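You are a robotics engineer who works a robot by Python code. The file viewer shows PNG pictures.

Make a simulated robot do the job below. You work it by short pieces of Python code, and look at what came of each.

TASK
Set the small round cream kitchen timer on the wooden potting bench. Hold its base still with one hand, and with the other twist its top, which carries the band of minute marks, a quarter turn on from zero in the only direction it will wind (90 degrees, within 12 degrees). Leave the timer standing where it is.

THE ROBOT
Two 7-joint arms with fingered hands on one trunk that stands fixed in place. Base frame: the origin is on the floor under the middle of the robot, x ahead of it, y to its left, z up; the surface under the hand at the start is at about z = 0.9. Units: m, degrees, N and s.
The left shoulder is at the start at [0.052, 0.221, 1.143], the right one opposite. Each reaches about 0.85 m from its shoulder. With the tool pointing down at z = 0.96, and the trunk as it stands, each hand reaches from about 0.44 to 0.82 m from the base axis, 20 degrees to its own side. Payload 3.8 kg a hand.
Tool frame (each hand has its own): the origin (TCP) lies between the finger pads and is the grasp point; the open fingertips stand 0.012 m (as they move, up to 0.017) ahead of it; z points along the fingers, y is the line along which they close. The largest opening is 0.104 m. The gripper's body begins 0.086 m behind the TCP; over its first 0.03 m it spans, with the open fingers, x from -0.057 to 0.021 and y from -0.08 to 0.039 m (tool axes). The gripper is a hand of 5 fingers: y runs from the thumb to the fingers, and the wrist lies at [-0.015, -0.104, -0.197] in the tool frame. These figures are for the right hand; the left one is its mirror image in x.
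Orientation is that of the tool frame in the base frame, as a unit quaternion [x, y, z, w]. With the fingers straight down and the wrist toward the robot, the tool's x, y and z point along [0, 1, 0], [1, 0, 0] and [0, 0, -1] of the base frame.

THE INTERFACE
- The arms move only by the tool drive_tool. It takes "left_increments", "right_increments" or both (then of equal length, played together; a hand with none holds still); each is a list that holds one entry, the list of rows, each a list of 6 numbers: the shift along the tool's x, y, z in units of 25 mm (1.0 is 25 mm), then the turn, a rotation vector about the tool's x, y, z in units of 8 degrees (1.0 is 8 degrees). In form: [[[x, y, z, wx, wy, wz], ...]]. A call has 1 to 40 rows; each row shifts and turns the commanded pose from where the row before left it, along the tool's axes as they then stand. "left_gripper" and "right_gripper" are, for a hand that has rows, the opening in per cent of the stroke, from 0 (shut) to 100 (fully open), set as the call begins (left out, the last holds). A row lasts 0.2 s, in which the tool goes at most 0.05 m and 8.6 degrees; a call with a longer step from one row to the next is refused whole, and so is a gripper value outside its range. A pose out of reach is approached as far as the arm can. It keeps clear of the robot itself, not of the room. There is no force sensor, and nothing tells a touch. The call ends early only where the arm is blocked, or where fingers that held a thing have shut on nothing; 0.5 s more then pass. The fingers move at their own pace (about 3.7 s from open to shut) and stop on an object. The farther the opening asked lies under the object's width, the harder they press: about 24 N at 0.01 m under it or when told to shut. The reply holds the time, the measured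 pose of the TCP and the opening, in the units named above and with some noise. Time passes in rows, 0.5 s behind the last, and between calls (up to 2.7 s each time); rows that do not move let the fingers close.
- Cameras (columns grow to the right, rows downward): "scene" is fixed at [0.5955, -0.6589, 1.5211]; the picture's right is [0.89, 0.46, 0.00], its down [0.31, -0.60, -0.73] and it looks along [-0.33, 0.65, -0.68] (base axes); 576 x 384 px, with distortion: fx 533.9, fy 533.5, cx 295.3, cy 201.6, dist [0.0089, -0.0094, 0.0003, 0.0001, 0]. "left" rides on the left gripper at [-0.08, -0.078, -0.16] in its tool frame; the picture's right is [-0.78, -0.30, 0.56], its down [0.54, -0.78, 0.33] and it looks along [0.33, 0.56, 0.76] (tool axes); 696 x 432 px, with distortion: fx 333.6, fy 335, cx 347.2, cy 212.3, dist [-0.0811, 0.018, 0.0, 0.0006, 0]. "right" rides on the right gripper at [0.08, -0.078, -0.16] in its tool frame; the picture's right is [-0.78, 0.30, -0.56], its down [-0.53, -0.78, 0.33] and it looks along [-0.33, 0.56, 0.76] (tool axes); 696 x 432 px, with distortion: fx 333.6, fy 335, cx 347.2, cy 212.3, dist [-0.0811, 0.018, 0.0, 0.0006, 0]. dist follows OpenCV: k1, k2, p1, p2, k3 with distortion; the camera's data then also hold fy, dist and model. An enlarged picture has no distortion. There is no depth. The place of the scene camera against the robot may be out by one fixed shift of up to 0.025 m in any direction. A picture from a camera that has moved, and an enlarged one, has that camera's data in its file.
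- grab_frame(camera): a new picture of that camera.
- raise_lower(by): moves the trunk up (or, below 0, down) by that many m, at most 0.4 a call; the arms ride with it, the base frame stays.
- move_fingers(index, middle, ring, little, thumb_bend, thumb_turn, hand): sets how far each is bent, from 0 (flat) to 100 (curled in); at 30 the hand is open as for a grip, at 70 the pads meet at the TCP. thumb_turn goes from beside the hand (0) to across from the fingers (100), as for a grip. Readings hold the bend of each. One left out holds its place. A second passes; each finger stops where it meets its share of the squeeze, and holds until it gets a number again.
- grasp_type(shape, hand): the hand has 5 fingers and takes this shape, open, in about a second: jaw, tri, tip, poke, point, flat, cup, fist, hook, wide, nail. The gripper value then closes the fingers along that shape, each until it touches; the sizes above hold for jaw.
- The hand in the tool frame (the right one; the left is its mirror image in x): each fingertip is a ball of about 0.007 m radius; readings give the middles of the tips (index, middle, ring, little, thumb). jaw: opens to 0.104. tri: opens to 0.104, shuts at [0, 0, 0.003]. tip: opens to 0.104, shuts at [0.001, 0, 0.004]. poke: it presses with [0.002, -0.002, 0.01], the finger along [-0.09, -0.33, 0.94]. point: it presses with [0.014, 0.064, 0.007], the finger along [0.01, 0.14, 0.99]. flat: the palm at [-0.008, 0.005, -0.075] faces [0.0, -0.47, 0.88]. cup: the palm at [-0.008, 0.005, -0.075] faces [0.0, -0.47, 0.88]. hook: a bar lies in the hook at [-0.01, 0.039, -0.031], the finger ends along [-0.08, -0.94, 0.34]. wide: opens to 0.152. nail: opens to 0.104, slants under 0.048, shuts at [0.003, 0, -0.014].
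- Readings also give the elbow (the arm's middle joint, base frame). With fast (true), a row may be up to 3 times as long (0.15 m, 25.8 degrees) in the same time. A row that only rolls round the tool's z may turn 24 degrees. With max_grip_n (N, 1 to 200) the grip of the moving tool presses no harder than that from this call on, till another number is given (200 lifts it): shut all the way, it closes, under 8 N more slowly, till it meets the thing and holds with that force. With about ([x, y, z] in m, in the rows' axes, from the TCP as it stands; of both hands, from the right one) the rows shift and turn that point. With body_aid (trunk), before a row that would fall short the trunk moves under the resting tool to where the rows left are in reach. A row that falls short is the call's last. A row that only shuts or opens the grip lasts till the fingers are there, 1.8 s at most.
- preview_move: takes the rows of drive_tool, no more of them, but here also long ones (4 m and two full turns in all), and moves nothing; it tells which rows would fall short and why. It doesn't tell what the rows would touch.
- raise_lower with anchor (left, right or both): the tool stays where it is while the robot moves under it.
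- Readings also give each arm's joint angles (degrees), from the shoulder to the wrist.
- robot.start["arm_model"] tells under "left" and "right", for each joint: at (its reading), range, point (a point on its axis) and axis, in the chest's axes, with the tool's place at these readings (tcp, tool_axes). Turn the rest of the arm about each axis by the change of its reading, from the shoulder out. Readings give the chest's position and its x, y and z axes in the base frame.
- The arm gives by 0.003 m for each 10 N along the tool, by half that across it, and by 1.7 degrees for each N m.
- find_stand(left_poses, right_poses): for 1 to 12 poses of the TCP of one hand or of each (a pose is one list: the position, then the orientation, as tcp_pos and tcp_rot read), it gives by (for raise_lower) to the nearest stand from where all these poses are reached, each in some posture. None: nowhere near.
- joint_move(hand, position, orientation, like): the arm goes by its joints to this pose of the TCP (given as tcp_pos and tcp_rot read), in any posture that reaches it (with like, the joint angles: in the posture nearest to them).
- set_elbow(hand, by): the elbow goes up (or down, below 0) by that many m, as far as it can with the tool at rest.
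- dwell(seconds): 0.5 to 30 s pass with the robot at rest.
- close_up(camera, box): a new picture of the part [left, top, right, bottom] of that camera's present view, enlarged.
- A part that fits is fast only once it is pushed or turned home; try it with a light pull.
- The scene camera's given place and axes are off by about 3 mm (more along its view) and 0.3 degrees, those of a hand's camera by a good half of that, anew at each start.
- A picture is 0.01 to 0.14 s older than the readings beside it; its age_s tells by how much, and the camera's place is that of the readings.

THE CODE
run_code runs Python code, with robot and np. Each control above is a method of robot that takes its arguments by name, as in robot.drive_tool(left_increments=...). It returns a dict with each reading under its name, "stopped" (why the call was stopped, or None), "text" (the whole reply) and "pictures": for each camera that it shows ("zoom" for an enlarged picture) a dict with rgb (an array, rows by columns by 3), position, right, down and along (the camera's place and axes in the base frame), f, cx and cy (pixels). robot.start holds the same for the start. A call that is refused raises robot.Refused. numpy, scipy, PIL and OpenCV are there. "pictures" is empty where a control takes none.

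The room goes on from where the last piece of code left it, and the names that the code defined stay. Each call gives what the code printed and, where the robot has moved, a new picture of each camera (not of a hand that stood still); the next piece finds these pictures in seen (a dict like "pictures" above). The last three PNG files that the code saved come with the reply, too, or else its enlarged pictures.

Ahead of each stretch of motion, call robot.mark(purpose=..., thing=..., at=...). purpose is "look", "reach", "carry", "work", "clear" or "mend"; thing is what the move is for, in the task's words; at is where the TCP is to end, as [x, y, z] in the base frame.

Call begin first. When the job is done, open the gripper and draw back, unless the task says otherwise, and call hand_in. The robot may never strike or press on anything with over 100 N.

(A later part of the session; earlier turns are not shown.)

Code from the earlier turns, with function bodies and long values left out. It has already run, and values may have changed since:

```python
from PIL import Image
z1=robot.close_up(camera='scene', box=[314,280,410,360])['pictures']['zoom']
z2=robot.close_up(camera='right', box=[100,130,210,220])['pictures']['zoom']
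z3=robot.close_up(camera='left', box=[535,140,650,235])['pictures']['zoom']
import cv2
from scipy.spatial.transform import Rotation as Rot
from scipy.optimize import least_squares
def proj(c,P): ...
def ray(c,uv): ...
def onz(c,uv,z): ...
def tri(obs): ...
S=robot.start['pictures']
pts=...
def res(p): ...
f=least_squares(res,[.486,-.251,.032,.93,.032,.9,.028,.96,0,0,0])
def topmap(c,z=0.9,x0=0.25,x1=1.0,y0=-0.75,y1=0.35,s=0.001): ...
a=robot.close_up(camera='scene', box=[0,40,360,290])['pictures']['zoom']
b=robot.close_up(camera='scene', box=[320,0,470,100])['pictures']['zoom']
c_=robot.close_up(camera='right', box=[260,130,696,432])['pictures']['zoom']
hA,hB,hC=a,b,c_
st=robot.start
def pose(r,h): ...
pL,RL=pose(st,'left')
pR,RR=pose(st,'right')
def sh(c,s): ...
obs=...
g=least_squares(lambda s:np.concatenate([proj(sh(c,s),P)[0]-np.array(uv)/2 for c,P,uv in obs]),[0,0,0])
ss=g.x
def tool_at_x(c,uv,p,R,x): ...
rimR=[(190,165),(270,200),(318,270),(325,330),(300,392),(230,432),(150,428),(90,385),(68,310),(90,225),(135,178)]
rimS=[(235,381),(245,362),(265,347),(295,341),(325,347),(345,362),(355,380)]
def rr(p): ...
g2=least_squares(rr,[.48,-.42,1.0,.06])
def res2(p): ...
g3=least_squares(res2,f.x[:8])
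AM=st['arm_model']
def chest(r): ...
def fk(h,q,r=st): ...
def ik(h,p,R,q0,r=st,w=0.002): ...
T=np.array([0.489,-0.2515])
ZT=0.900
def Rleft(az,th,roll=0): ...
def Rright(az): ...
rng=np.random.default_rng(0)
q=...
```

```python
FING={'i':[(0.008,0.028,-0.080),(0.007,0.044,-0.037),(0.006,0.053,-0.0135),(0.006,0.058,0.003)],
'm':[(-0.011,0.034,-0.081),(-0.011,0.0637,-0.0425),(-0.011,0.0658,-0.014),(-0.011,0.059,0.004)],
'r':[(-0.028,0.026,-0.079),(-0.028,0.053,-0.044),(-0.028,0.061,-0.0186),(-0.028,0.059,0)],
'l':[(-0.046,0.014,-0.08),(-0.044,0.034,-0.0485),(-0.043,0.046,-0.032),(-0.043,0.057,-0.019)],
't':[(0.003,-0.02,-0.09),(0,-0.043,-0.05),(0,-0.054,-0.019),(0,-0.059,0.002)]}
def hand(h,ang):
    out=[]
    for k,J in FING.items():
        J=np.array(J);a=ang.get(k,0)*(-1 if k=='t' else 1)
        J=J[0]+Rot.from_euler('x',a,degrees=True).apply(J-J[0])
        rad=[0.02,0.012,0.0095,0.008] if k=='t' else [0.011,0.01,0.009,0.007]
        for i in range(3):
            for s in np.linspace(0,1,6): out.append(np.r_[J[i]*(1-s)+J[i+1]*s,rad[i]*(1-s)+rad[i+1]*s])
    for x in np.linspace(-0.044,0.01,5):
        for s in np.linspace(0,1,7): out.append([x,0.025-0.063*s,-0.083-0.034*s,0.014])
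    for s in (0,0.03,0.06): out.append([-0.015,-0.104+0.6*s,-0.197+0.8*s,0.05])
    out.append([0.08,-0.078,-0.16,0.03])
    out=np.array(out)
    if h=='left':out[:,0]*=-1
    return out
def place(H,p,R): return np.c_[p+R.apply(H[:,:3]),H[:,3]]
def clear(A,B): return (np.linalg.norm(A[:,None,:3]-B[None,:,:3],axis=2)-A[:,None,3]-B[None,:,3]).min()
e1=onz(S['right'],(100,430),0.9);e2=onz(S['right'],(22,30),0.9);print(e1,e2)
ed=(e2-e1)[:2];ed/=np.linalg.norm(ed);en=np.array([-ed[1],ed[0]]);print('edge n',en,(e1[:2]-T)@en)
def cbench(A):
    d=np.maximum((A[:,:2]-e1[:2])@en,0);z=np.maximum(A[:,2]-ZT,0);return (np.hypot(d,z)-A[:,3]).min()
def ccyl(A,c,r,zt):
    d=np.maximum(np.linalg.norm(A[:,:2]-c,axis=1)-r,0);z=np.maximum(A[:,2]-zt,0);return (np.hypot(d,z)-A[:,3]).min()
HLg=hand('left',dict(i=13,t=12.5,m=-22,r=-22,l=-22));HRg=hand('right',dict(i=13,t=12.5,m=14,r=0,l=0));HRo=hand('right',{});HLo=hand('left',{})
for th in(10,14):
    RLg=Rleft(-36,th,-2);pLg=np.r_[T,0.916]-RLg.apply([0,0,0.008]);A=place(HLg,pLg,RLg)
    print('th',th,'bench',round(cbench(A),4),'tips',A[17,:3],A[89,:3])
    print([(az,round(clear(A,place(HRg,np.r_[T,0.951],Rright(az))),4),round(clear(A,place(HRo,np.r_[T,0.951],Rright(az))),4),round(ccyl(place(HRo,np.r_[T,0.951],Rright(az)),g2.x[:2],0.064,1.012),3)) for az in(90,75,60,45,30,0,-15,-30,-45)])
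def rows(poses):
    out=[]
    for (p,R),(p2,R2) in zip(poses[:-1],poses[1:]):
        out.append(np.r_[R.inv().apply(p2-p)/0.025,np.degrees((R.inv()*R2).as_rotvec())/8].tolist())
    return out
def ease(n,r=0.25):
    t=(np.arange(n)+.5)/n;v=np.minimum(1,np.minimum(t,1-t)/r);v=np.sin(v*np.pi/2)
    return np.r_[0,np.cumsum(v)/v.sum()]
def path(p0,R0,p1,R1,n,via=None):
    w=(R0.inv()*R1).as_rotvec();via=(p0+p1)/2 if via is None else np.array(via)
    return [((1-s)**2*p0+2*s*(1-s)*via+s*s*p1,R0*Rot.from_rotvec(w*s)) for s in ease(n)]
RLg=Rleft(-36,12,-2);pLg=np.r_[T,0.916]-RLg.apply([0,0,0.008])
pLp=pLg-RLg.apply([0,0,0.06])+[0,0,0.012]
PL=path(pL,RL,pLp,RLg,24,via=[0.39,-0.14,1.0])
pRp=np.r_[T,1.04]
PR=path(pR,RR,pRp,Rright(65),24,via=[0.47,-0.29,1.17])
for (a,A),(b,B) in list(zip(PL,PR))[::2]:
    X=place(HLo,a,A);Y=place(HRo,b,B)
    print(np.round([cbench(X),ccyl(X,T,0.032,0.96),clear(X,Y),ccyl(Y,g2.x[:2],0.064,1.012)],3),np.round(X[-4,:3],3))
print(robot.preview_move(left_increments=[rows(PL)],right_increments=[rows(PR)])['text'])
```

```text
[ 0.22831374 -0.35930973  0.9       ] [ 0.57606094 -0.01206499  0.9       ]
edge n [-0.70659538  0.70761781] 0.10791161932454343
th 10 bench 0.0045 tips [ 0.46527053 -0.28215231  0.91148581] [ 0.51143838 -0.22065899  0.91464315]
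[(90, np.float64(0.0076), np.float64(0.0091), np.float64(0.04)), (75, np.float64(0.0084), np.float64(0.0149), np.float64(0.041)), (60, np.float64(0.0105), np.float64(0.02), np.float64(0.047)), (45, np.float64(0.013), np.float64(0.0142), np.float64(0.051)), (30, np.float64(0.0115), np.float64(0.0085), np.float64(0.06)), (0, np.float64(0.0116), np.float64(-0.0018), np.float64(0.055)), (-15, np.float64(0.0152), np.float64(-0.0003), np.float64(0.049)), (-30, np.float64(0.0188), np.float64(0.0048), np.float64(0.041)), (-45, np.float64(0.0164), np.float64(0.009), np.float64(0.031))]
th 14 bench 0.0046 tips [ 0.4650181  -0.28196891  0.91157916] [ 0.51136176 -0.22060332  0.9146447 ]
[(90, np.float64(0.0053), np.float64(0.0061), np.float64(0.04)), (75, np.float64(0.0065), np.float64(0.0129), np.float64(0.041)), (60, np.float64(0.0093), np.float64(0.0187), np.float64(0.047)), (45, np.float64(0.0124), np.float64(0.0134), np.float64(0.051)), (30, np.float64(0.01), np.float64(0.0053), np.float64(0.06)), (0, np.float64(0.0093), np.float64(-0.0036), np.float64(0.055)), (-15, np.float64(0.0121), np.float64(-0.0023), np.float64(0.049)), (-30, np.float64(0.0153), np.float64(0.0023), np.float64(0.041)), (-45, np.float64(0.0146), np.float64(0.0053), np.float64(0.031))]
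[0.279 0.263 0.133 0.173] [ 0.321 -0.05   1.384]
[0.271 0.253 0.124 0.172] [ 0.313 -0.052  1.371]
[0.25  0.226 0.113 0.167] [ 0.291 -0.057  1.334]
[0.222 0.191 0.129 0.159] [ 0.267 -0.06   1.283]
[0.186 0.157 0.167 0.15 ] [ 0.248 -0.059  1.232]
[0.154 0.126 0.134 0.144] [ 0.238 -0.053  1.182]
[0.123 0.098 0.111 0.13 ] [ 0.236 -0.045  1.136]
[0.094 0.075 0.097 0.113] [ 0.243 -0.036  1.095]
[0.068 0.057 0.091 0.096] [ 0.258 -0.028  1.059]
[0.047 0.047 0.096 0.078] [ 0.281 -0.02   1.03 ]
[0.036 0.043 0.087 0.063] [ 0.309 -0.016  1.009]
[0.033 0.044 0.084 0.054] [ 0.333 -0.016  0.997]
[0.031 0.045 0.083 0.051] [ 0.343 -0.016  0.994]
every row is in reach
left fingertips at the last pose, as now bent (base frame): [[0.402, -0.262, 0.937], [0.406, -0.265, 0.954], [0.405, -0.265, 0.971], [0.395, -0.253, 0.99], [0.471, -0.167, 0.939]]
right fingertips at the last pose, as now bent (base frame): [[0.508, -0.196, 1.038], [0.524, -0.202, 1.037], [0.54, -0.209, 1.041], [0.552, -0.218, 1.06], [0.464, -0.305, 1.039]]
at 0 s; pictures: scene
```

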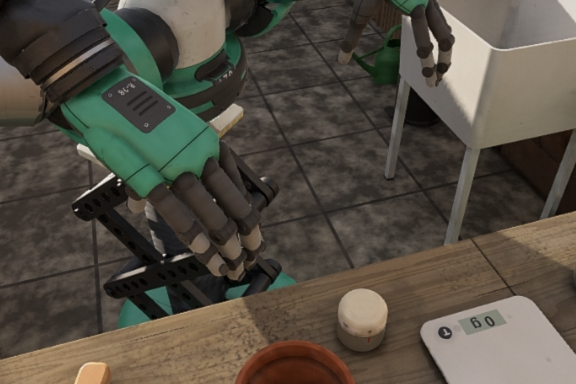

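```python
RLg=Rleft(-36,11,-3.5);pLg=np.r_[T,0.9165]-RLg.apply([0,0,0.008])
pLp=pLg-RLg.apply([0,0,0.06])+[0,0,0.010]
PL=path(pL,RL,pLp,RLg,24,via=[0.42,-0.14,1.02])
pRp=np.r_[T,1.02]
PR=path(pR,RR,pRp,Rright(60),24,via=[0.46,-0.30,1.15])
print(np.min([[cbench(X:=place(HLo,a,A)),ccyl(X,T,0.032,0.96),clear(X,Y:=place(HRo,b,B)),ccyl(Y,g2.x[:2],0.064,1.012)] for (a,A),(b,B) in zip(PL,PR)],0))
print(np.abs(np.linalg.norm(np.array(rows(PL))[:,3:],axis=1)).max()*8)
print(robot.preview_move(left_increments=[rows(PL+[(pLg,RLg)]*4)],right_increments=[rows(PR+[(pRp,Rright(60)),(np.r_[T,0.951],Rright(60)),(np.r_[T,0.951],Rright(15)),(np.r_[T,0.951],Rright(-45))])])['text'])
```

```text
[0.02755771 0.03826586 0.06646641 0.04857702]
6.935142537312537
every row is in reach
left fingertips at the last pose, as now bent (base frame): [[0.45, -0.297, 0.915], [0.454, -0.299, 0.931], [0.453, -0.298, 0.949], [0.443, -0.286, 0.967], [0.518, -0.201, 0.914]]
right fingertips at the last pose, as now bent (base frame): [[0.535, -0.288, 0.949], [0.523, -0.3, 0.948], [0.511, -0.312, 0.952], [0.499, -0.322, 0.971], [0.448, -0.209, 0.95]]
at 0 s; pictures: scene
```

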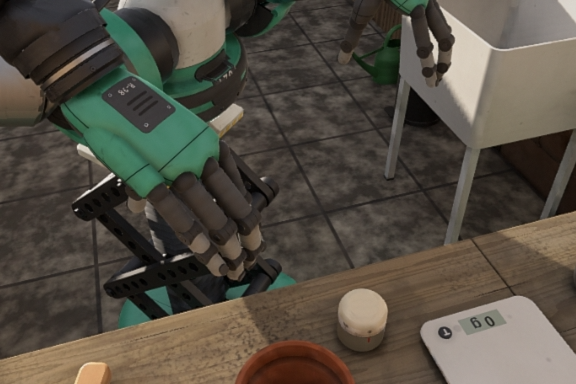

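```python
robot.mark(purpose='reach',thing='kitchen timer',at=pLp.tolist())
r=robot.drive_tool(left_increments=[rows(PL)],right_increments=[rows(PR)],left_gripper=88)
print(r['text'])
cmd={'left':PL[-1],'right':PR[-1]}
def err(r):
    for h in cmd:
        p,R=pose(r,h);print(h,'err mm',np.round((p-cmd[h][0])*1000,1),'deg',np.round(np.degrees((R*cmd[h][1].inv()).as_rotvec()),2))
err(r)
```

```text
t: 5.2
left_tcp_pos: [0.4331, -0.2137, 0.9394]
left_tcp_rot: [0.741, -0.214, 0.599, 0.214]
left_finger_gap: 0.0899
left_shape: jaw
left_bend: [35.0, 35.0, 35.0, 35.0, 36.0, 98.0]
left_fingertips: [[-0.0066, 0.0524, 0.0045], [0.0115, 0.0536, 0.0034], [0.0268, 0.0529, 0.0003], [0.0433, 0.0524, -0.0176], [-0.0002, -0.0526, 0.0029]]
left_joint angles: [104.3, 13.6, -122.4, 110.2, -48.6, -32.9, 60.4]
left_elbow: [0.3419, 0.2638, 1.1537]
right_tcp_pos: [0.49, -0.2519, 1.0207]
right_tcp_rot: [0.259, 0.966, -0.001, 0.001]
right_finger_gap: 0.1036
right_shape: jaw
right_bend: [30.0, 30.0, 30.0, 30.0, 30.0, 97.0]
right_fingertips: [[0.006, 0.0583, 0.0031], [-0.0108, 0.0586, 0.0044], [-0.0281, 0.0589, 0.0005], [-0.0424, 0.0572, -0.0191], [0.0004, -0.0592, 0.0021]]
right_joint angles: [-21.6, 117.7, 29.8, 104.9, 136.9, -51.5, -43.2]
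right_elbow: [0.1467, -0.4752, 1.258]
left joints allow a turn about the tool's z of: [50.0, -180.0]
right joints allow a turn about the tool's z of: [50.0, -110.0]
trunk travel left (down, up): [-0.221, 0.235]
chest position: [0.0131, -0.0002, 1.1468]
chest axes: [[0.9893, 0.0, -0.146], [0.0, 1.0, 0.0002], [0.146, -0.0002, 0.9893]]
left err mm [-1.9 -1.4 -0.1] deg [-0.06  0.01  0.24]
right err mm [ 1.  -0.4  0.7] deg [-0.14 -0.08 -0.02]
at 5 s; pictures: scene, right, left
```

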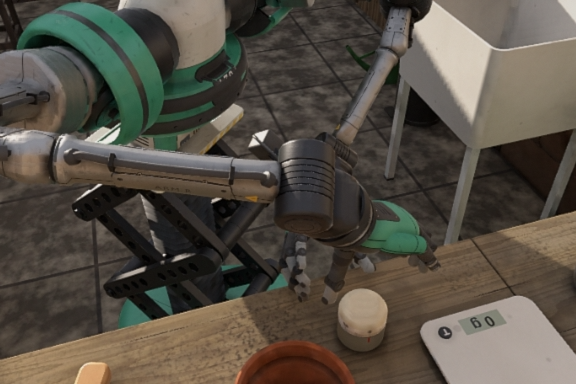

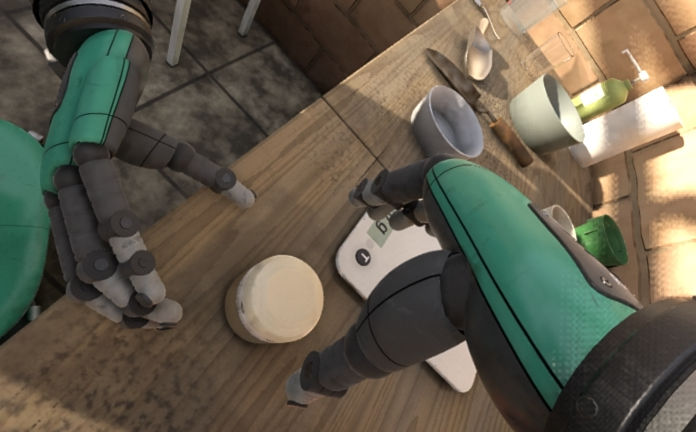

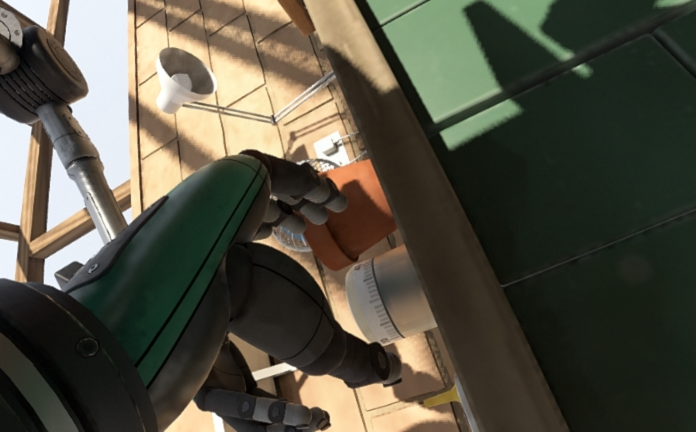

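```python
V1=dict(seen)
y1=robot.close_up(camera='left', box=[320,230,470,360])['pictures']['zoom']
y2=robot.close_up(camera='right', box=[205,240,345,355])['pictures']['zoom']
print(y1['position'],y2['position'])
def overlay(c,T,circ,name,k=2):
    im=np.clip((c['rgb']/255.)**0.7*255*1.1,0,255).astype(np.uint8)
    im=cv2.resize(im,None,fx=k,fy=k,interpolation=cv2.INTER_CUBIC)
    a=np.linspace(0,2*np.pi,61)
    for rr_,z in circ:
        for u in proj(c,np.c_[T[0]+rr_*np.cos(a),T[1]+rr_*np.sin(a),z+0*a]): cv2.circle(im,tuple(np.round(u*k+.5).astype(int).tolist()),1,(0,255,0),-1)
    Image.fromarray(im).save(name)
circ=[(0.0314,0.9),(0.0314,0.931),(0.028,0.954)]
overlay(y1,T,circ,'a.png');overlay(y2,T,circ,'b.png')
```

```text
[ 0.3365 -0.0543  0.8862] [ 0.3812 -0.2787  1.1804]
at 5 s; pictures: a.png, b.png
```

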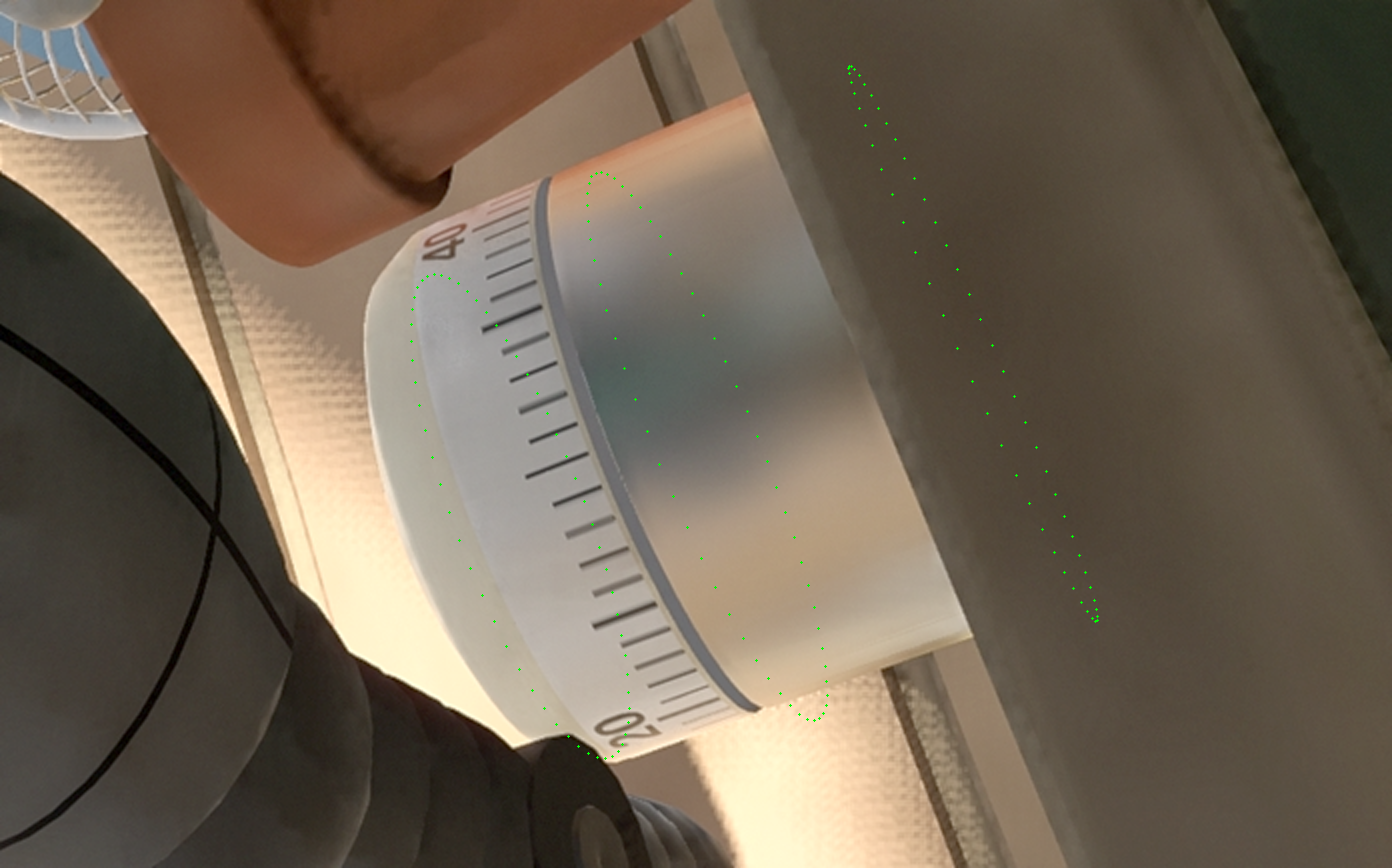

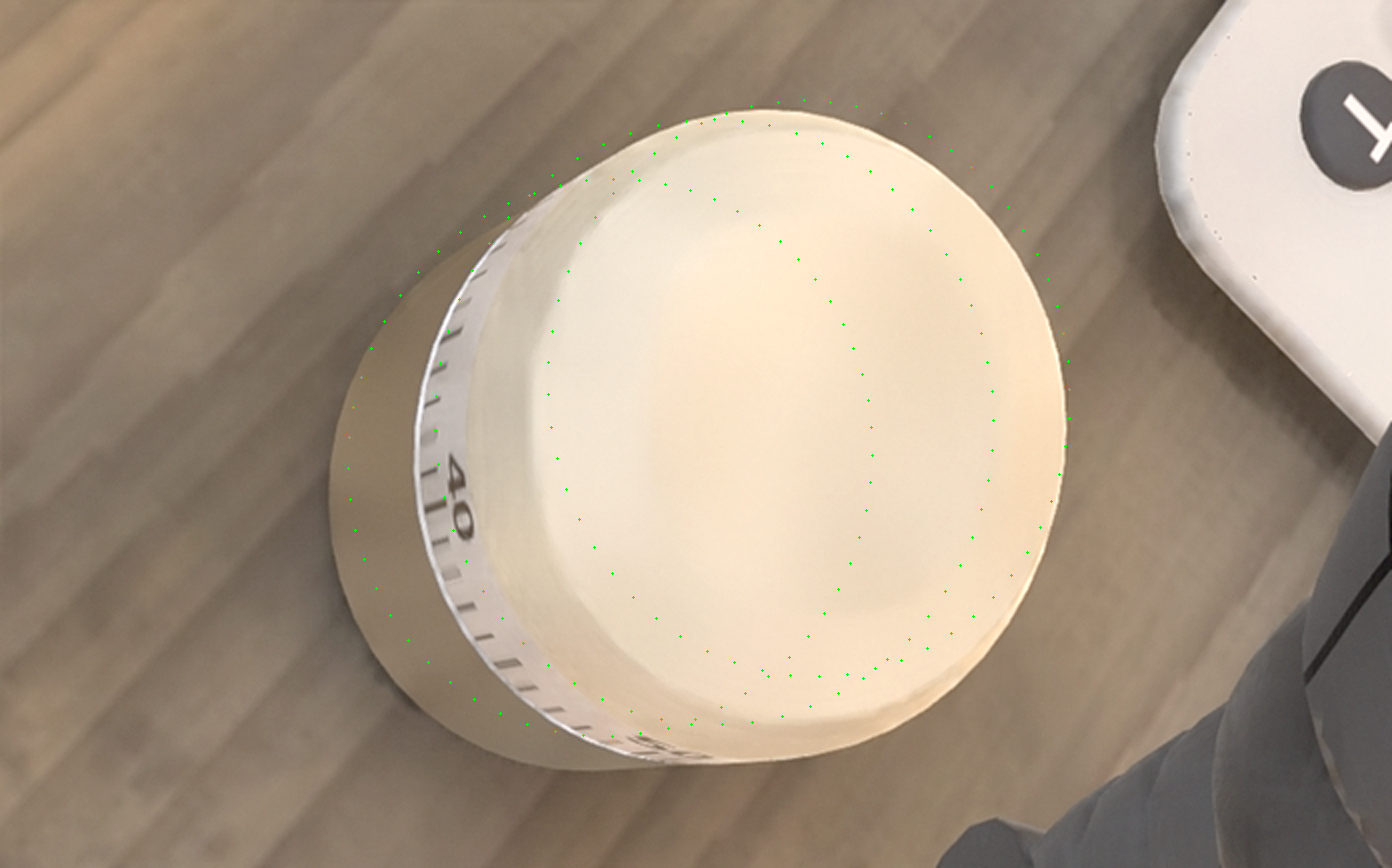

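```python
views=[('scene',z1,{k:pts[k][0] for k in pts}),('right',z2,{k:pts[k][1] for k in pts}),('left',z3,{k:pts[k][2] for k in pts}),
('left',y1,{'seam':[(545,178),(534,215),(545,300),(570,390),(595,460),(632,545),(672,620),(715,682),(752,712)],'top':[(366,320),(368,400),(392,505),(430,595),(480,685),(520,732)]}),
('right',y2,{'seam':[(520,217),(470,273),(435,338),(415,440),(424,535),(458,618),(520,696),(590,742),(650,761)],'bot':[(430,268),(365,360),(330,480),(345,585),(400,685),(490,752),(580,770)],'top':[(585,228),(535,350),(535,490),(590,610),(690,695),(810,722),(920,690)]})]
def adj(c,e):
    c=dict(c);M=np.c_[c['right'],c['down'],c['along']]
    c['position']=np.array(c['position'])+M@e[:3]/1000;M=M@Rot.from_rotvec(np.radians(e[3:])).as_matrix()
    c['right'],c['down'],c['along']=M.T;return c
aa=np.linspace(0,2*np.pi,181)
def dpoly(U,u):
    A=U[:-1];D=U[1:]-A;t=np.clip(((u-A)*D).sum(1)/(D*D).sum(1),0,1);v=A+t[:,None]*D-u;i=np.argmin((v*v).sum(1))
    return (D[i,0]*v[i,1]-D[i,1]*v[i,0])/np.linalg.norm(D[i])
ticks=[(0,0,(646,547)),(0,50,(414,482)),(1,40,(566,625)),(1,50,(848,616)),(2,40,(880,605)),(2,30,(561,660)),(3,30,(591,452)),(3,35,(546,306)),(3,25,(661,603)),(3,20,(724,698)),(3,40,(534,206)),(4,40,(419,506)),(4,35,(435,340))]
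p1L,R1L=pose(r,'left');p1R,R1R=pose(r,'right')
known=[('scene',c,P,np.array(uv)/2,2.0) for c,P,uv in obs]+[('right',hC,pR+RR.apply(st['right_fingertips'][0]),np.array((392,194))/2,1.5),('right',V1['right'],p1L+R1L.apply(r['left_fingertips'][4]),np.array((246,198)),2.)]
def ba(p):
    cx,cy,rs,zs,rb,zb,rt,zt,a0=p[:9];E={'scene':p[9:15],'right':p[15:21],'left':p[21:27]};o=[]
    cs=[adj(c,E[n]) for n,c,_ in views]
    for (n,_,D),c in zip(views,cs):
        for k,rr_,z in(('seam',rs,zs),('bot',rb,zb),('top',rt,zt)):
            U=proj(c,np.c_[cx+rr_*np.cos(aa),cy+rr_*np.sin(aa),z+0*aa])
            o+=[dpoly(U,(np.array(u)-.5)/2)/(6 if k=='top' else 2.5) for u in D.get(k,[])]
    for i,m,u in ticks:
        a=np.radians(a0+6*m);o+=list((proj(cs[i],[cx+rs*np.cos(a),cy+rs*np.sin(a),zs])[0]-(np.array(u)-.5)/2)/2.5)
    for n,c,P,u,s in known:o+=list((proj(adj(c,E[n]),P)[0]-u)/s)
    return np.r_[o,E['scene']/[12,12,12,.3,.3,.3],E['right']/[1.7,1.7,2.5,.17,.17,.17],E['left']/[1.7,1.7,2.5,.17,.17,.17]]
B=least_squares(ba,np.r_[.487,-.252,.0314,.936,.0314,.905,.028,.959,-55,np.zeros(18)],x_scale=np.r_[[.001]*8,1,[1,1,1,.1,.1,.1]*3])
print(np.round(B.x[:9],4),np.round(B.x[9:].reshape(3,6),2),np.std(B.fun))
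print(np.round(np.sqrt(np.diag(np.linalg.inv(B.jac.T@B.jac)))[:9],4))
E={'scene':B.x[9:15],'right':B.x[15:21],'left':B.x[21:27]}
# bench edge height: left camera edge line against the right camera's
for zt_ in(0.9,0.903,0.906):
    cr=adj(V1['right'],E['right']);ea=onz(cr,(322,97),zt_);eb=onz(cr,(30,323),zt_)
    U=proj(adj(y1,E['left']),np.array([ea+(eb-ea)*s for s in np.linspace(.3,1,30)]))
    print(zt_,[round(dpoly(U,np.array(u)/2),1) for u in[(750,95),(860,360),(972,635)]])
b=B.x;circ=[(b[4],b[5]),(b[2],b[3]),(b[6],b[7]),(b[2],b[3]+0.015)]
overlay(adj(y1,E['left']),b[:2],circ,'a.png');overlay(adj(y2,E['right']),b[:2],circ,'b.png')
```

```text
[ 4.87400e-01 -2.52900e-01  3.13000e-02  9.35700e-01  3.10000e-02
  9.04100e-01  2.80000e-02  9.58300e-01 -5.15596e+01] [[ 7.68  3.91  3.01  0.23 -0.4   0.34]
 [ 1.22 -1.22  3.41  0.07 -0.22 -0.26]
 [ 0.39 -1.2  -2.27  0.    0.1   0.1 ]] 0.5010006157035892
[4.0e-04 4.0e-04 2.0e-04 7.0e-04 3.0e-04 1.2e-03 3.0e-04 9.0e-04 3.7e-01]
0.9 [np.float64(-1.7), np.float64(-1.7), np.float64(-0.7)]
0.903 [np.float64(-23.4), np.float64(-24.6), np.float64(-24.8)]
0.906 [np.float64(-44.7), np.float64(-47.1), np.float64(-48.5)]
at 5 s; pictures: a.png, b.png
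```

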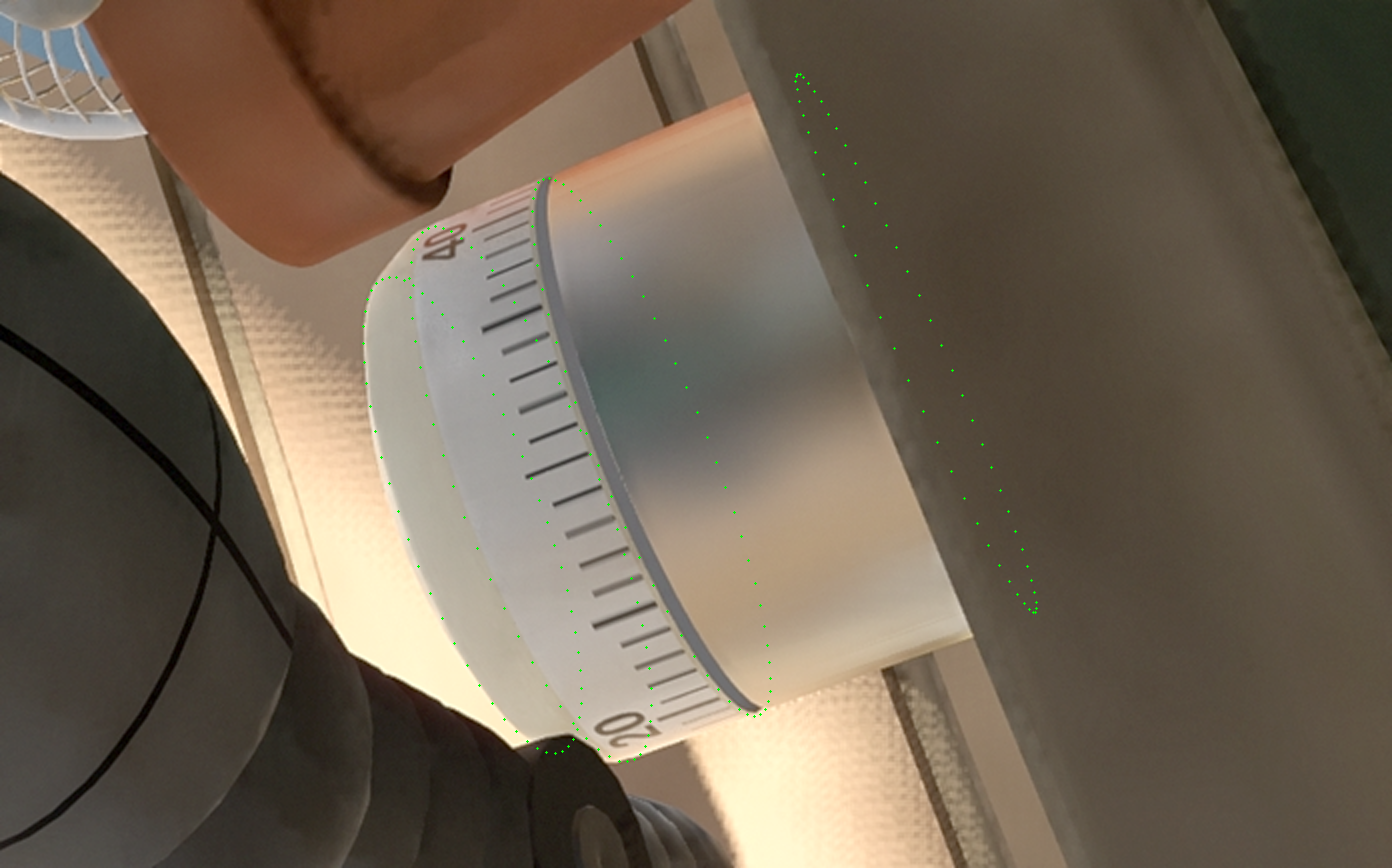

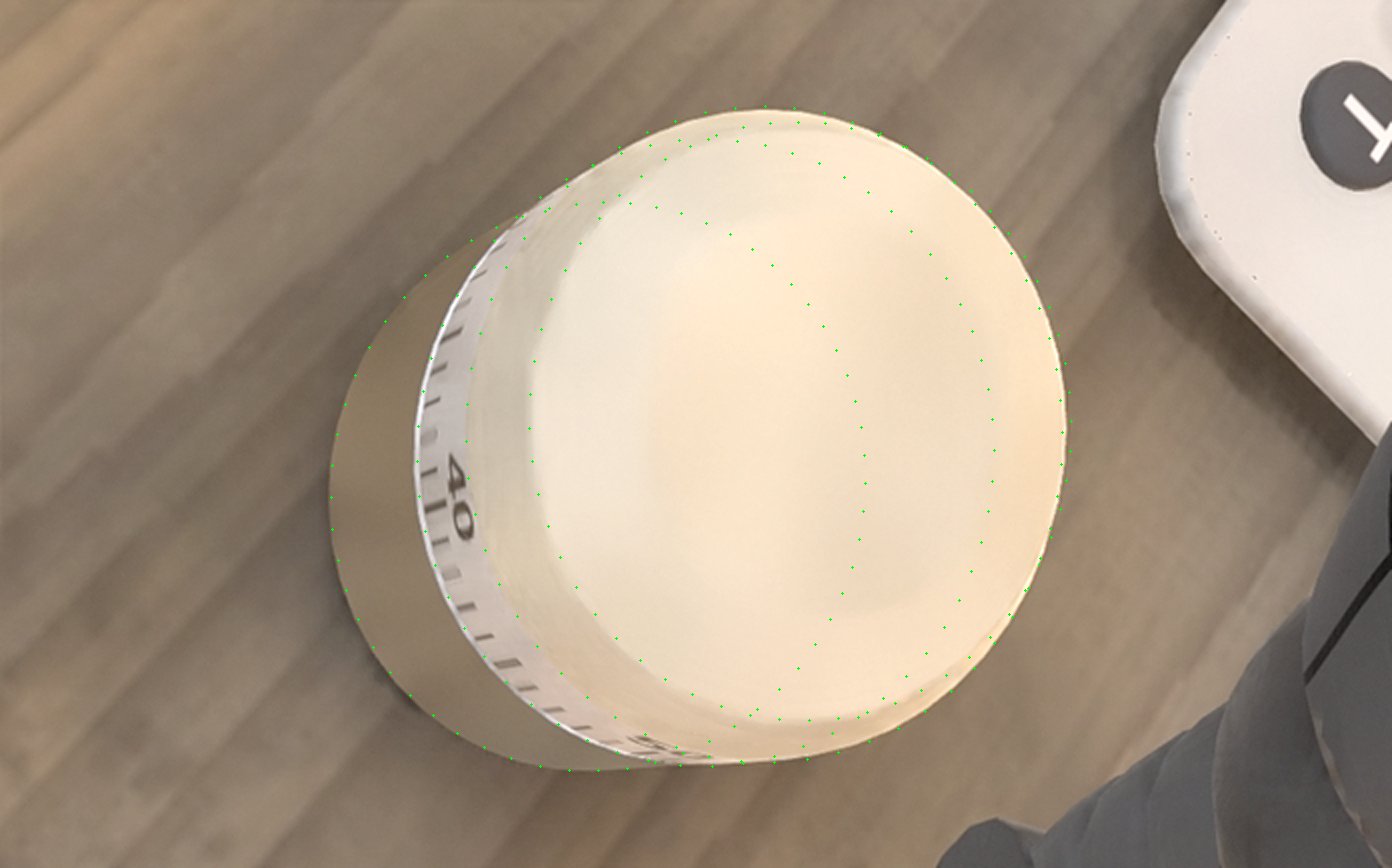

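```python
T=B.x[:2].copy();A0=B.x[8]
pLg=np.r_[T,0.9195]-RLg.apply([0,0,0.004])
robot.mark(purpose='reach',thing='base of the kitchen timer',at=pLg.tolist())
r=robot.move_fingers(middle=8,ring=8,little=8,hand='left')
print(r['left_bend'],r['left_fingertips']);err(r)
P=path(*cmd['left'],pLg,RLg,7,via=pLg-RLg.apply([0,0,0.03]))
r=robot.drive_tool(left_increments=[rows(P)]);cmd['left']=P[-1]
print(r['text']);err(r)
def tips(r,h):
    p,R=pose(r,h);W=p+R.apply(r[h+'_fingertips']);d=W[:,:2]-T
    print(h,'tips r,az,z',np.round(np.c_[np.linalg.norm(d,axis=1),np.degrees(np.arctan2(d[:,1],d[:,0])),W[:,2]],4).tolist())
tips(r,'left')
```

```text
[35.0, 14.0, 9.0, 24.0, 33.0, 98.0] [[-0.0066, 0.0524, 0.0045], [0.0109, 0.0868, -0.006], [0.0309, 0.0874, -0.0133], [0.0476, 0.0604, -0.021], [0.0, -0.0541, 0.0027]]
left err mm [-2.1 -1.4  0.1] deg [-0.14  0.03  0.17]
right err mm [ 1.2 -0.5  0.3] deg [-0.14 -0.08 -0.02]
t: 8.4
left_tcp_pos: [0.4841, -0.2496, 0.9205]
left_tcp_rot: [0.741, -0.214, 0.599, 0.215]
left_finger_gap: 0.0909
left_shape: fingers
left_bend: [35.0, 8.0, 8.0, 5.0, 33.0, 100.0]
left_fingertips: [[-0.0066, 0.0524, 0.0045], [0.011, 0.0946, -0.0102], [0.0312, 0.0892, -0.0148], [0.0508, 0.0723, -0.0323], [0.0, -0.0541, 0.0027]]
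left_joint angles: [92.1, 10.1, -112.4, 93.5, -58.1, -20.7, 62.8]
left_elbow: [0.3417, 0.2452, 1.0961]
right_tcp_pos: [0.4902, -0.252, 1.0204]
right_tcp_rot: [0.259, 0.966, -0.001, 0.001]
right_finger_gap: 0.1036
right_shape: jaw
right_bend: [30.0, 30.0, 30.0, 30.0, 30.0, 97.0]
right_fingertips: [[0.006, 0.0583, 0.0031], [-0.0108, 0.0586, 0.0044], [-0.0281, 0.0589, 0.0005], [-0.0424, 0.0572, -0.0191], [0.0004, -0.0592, 0.0021]]
right_joint angles: [-21.5, 117.7, 29.8, 104.8, 136.9, -51.6, -43.2]
right_elbow: [0.1505, -0.4693, 1.2548]
left joints allow a turn about the tool's z of: [60.0, -140.0]
trunk travel left (down, up): [-0.221, 0.235]
chest position: [0.0125, 0.0005, 1.1471]
chest axes: [[0.9892, 0.0, -0.1466], [0.0, 1.0, 0.0001], [0.1466, -0.0001, 0.9892]]
left err mm [-0.1  1.   0.2] deg [-0.14  0.03  0.17]
right err mm [ 1.2 -0.5  0.4] deg [-0.14 -0.08 -0.02]
left tips r,az,z [[0.0519, -126.745, 0.9164], [0.0936, -132.847, 0.9391], [0.0871, -133.8736, 0.9594], [0.0729, -146.6109, 0.9809], [0.0549, 56.8705, 0.9166]]
at 8 s; pictures: scene, left
```

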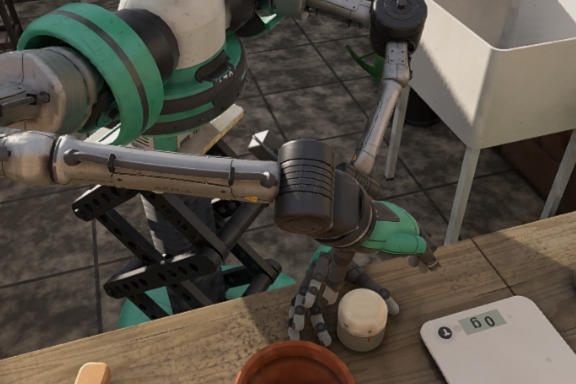

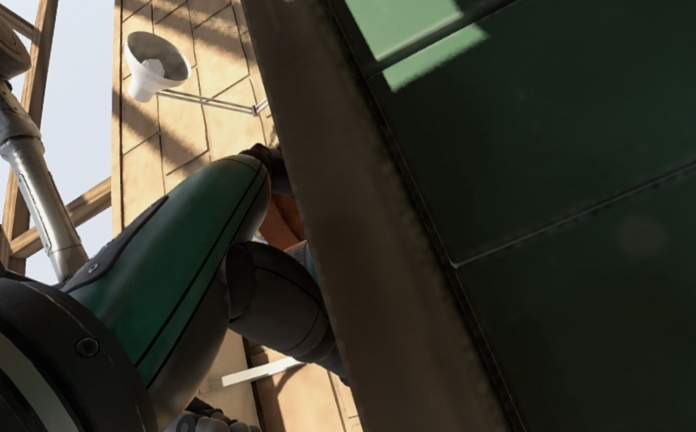

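```python
r=robot.move_fingers(index=62,thumb_bend=62,hand='left')
print(r['left_bend'],r['left_fingertips'],r['left_finger_gap']);err(r);tips(r,'left')
ya=robot.close_up(camera='right', box=[120,180,400,400]);print(ya.get('left_bend'))
overlay(adj(ya['pictures']['zoom'],E['right']),T,circ,'a.png')
yb=robot.close_up(camera='scene', box=[280,260,430,360])
overlay(adj(yb['pictures']['zoom'],E['scene']),T,circ,'b.png')
```

```text
[60.0, 8.0, 8.0, 7.0, 8.0, 99.0] [[-0.0057, 0.0193, 0.003], [0.011, 0.0946, -0.0102], [0.0312, 0.0892, -0.0148], [0.0511, 0.0714, -0.0309], [0.0021, -0.0529, 0.0027]] 0.0575
left err mm [0.3 1.7 0.1] deg [-0.31  0.26  0.27]
right err mm [ 1.4 -0.5  0.2] deg [ 0.    0.   -0.02]
left tips r,az,z [[0.0182, -133.9527, 0.9155], [0.0927, -132.8477, 0.9395], [0.0861, -133.8822, 0.9598], [0.0705, -146.007, 0.9811], [0.0546, 56.6422, 0.9184]]
None
at 10 s; pictures: scene, left, a.png, b.png
```

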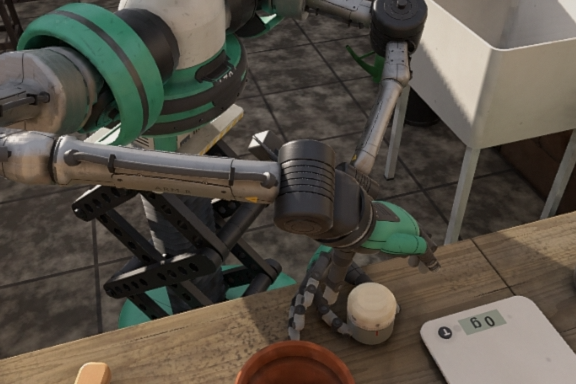

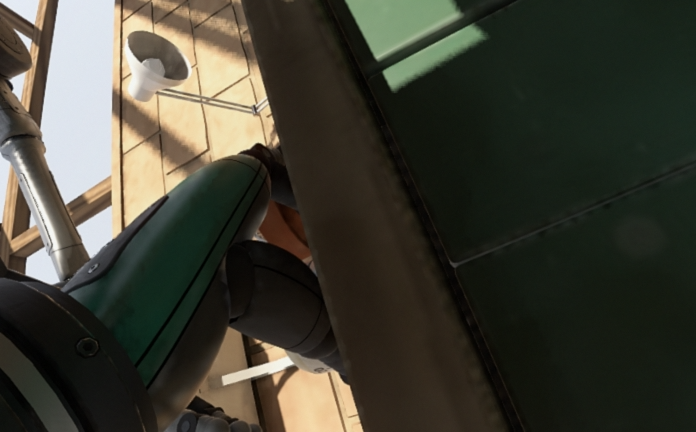

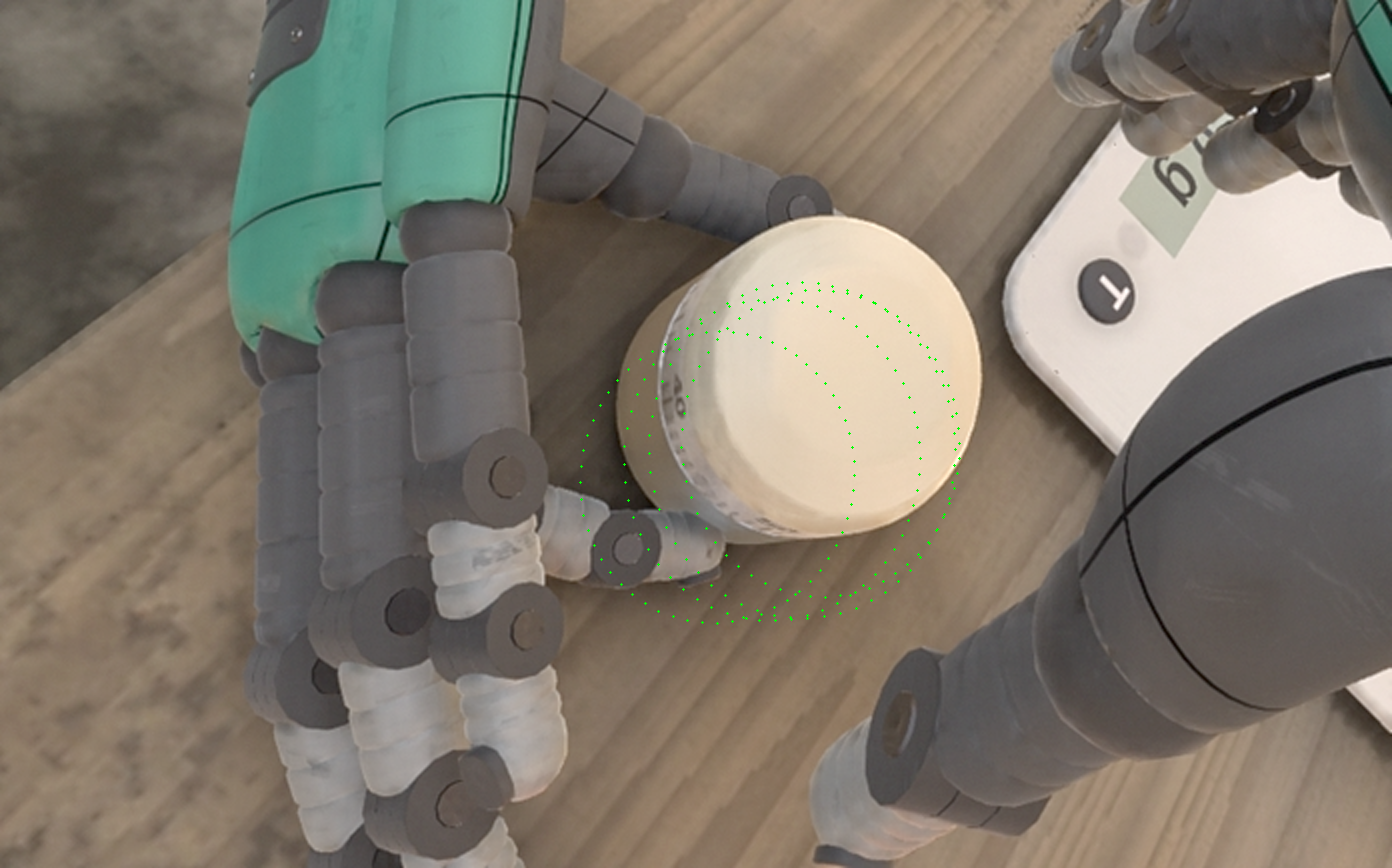

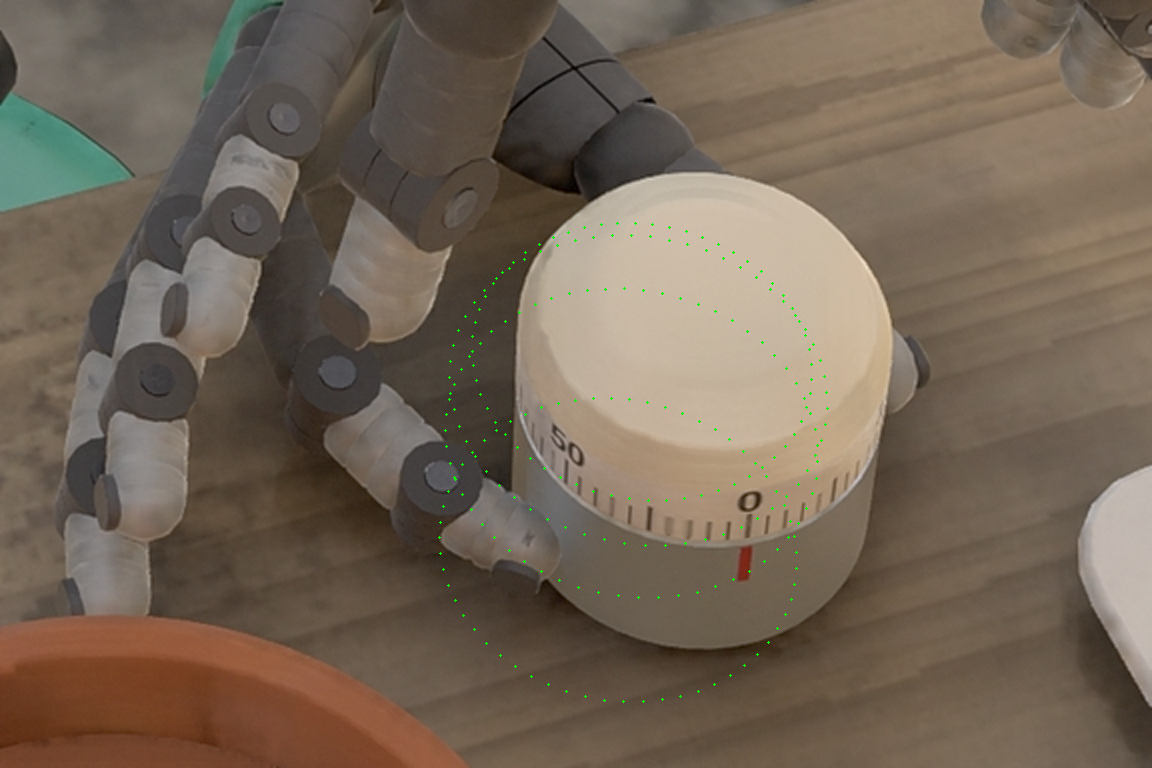

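```python
ya=robot.close_up(camera='right', box=[205,215,355,345])['pictures']['zoom']
yb=robot.close_up(camera='scene', box=[320,272,416,352])['pictures']['zoom']
T2=T+[0.009,0.016]
overlay(adj(ya,E['right']),T2,circ,'a.png');overlay(adj(yb,E['scene']),T2,circ,'b.png')
print(r['text'])
print(robot.preview_move(left_increments=[[[0]*6]])['text'])
```

```text
t: 10.4
left_tcp_pos: [0.4845, -0.2489, 0.9204]
left_tcp_rot: [0.742, -0.212, 0.598, 0.216]
left_finger_gap: 0.0575
left_shape: fingers
left_bend: [60.0, 8.0, 8.0, 7.0, 8.0, 99.0]
left_fingertips: [[-0.0057, 0.0193, 0.003], [0.011, 0.0946, -0.0102], [0.0312, 0.0892, -0.0148], [0.0511, 0.0714, -0.0309], [0.0021, -0.0529, 0.0027]]
left_joint angles: [92.1, 10.3, -112.4, 93.7, -58.1, -20.8, 62.8]
left_elbow: [0.3388, 0.2467, 1.1012]
right_tcp_pos: [0.4904, -0.252, 1.0202]
right_tcp_rot: [0.259, 0.966, 0.0, 0.0]
right_finger_gap: 0.1036
right_shape: jaw
right_bend: [30.0, 30.0, 30.0, 30.0, 30.0, 97.0]
right_fingertips: [[0.006, 0.0583, 0.0031], [-0.0108, 0.0586, 0.0044], [-0.0281, 0.0589, 0.0005], [-0.0424, 0.0572, -0.0191], [0.0004, -0.0592, 0.0021]]
right_joint angles: [-21.5, 117.7, 29.8, 104.8, 136.9, -51.6, -43.2]
right_elbow: [0.1505, -0.4693, 1.2548]
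trunk travel left (down, up): [-0.221, 0.235]
chest position: [0.0127, 0.0004, 1.1471]
chest axes: [[0.9892, 0.0, -0.1467], [0.0, 1.0, 0.0001], [0.1467, -0.0001, 0.9892]]
every row is in reach
left fingertips at the last pose, as now bent (base frame): [[0.475, -0.269, 0.915], [0.424, -0.324, 0.939], [0.427, -0.317, 0.959], [0.428, -0.296, 0.98], [0.517, -0.21, 0.918]]
at 10 s; pictures: scene, a.png, b.png
```

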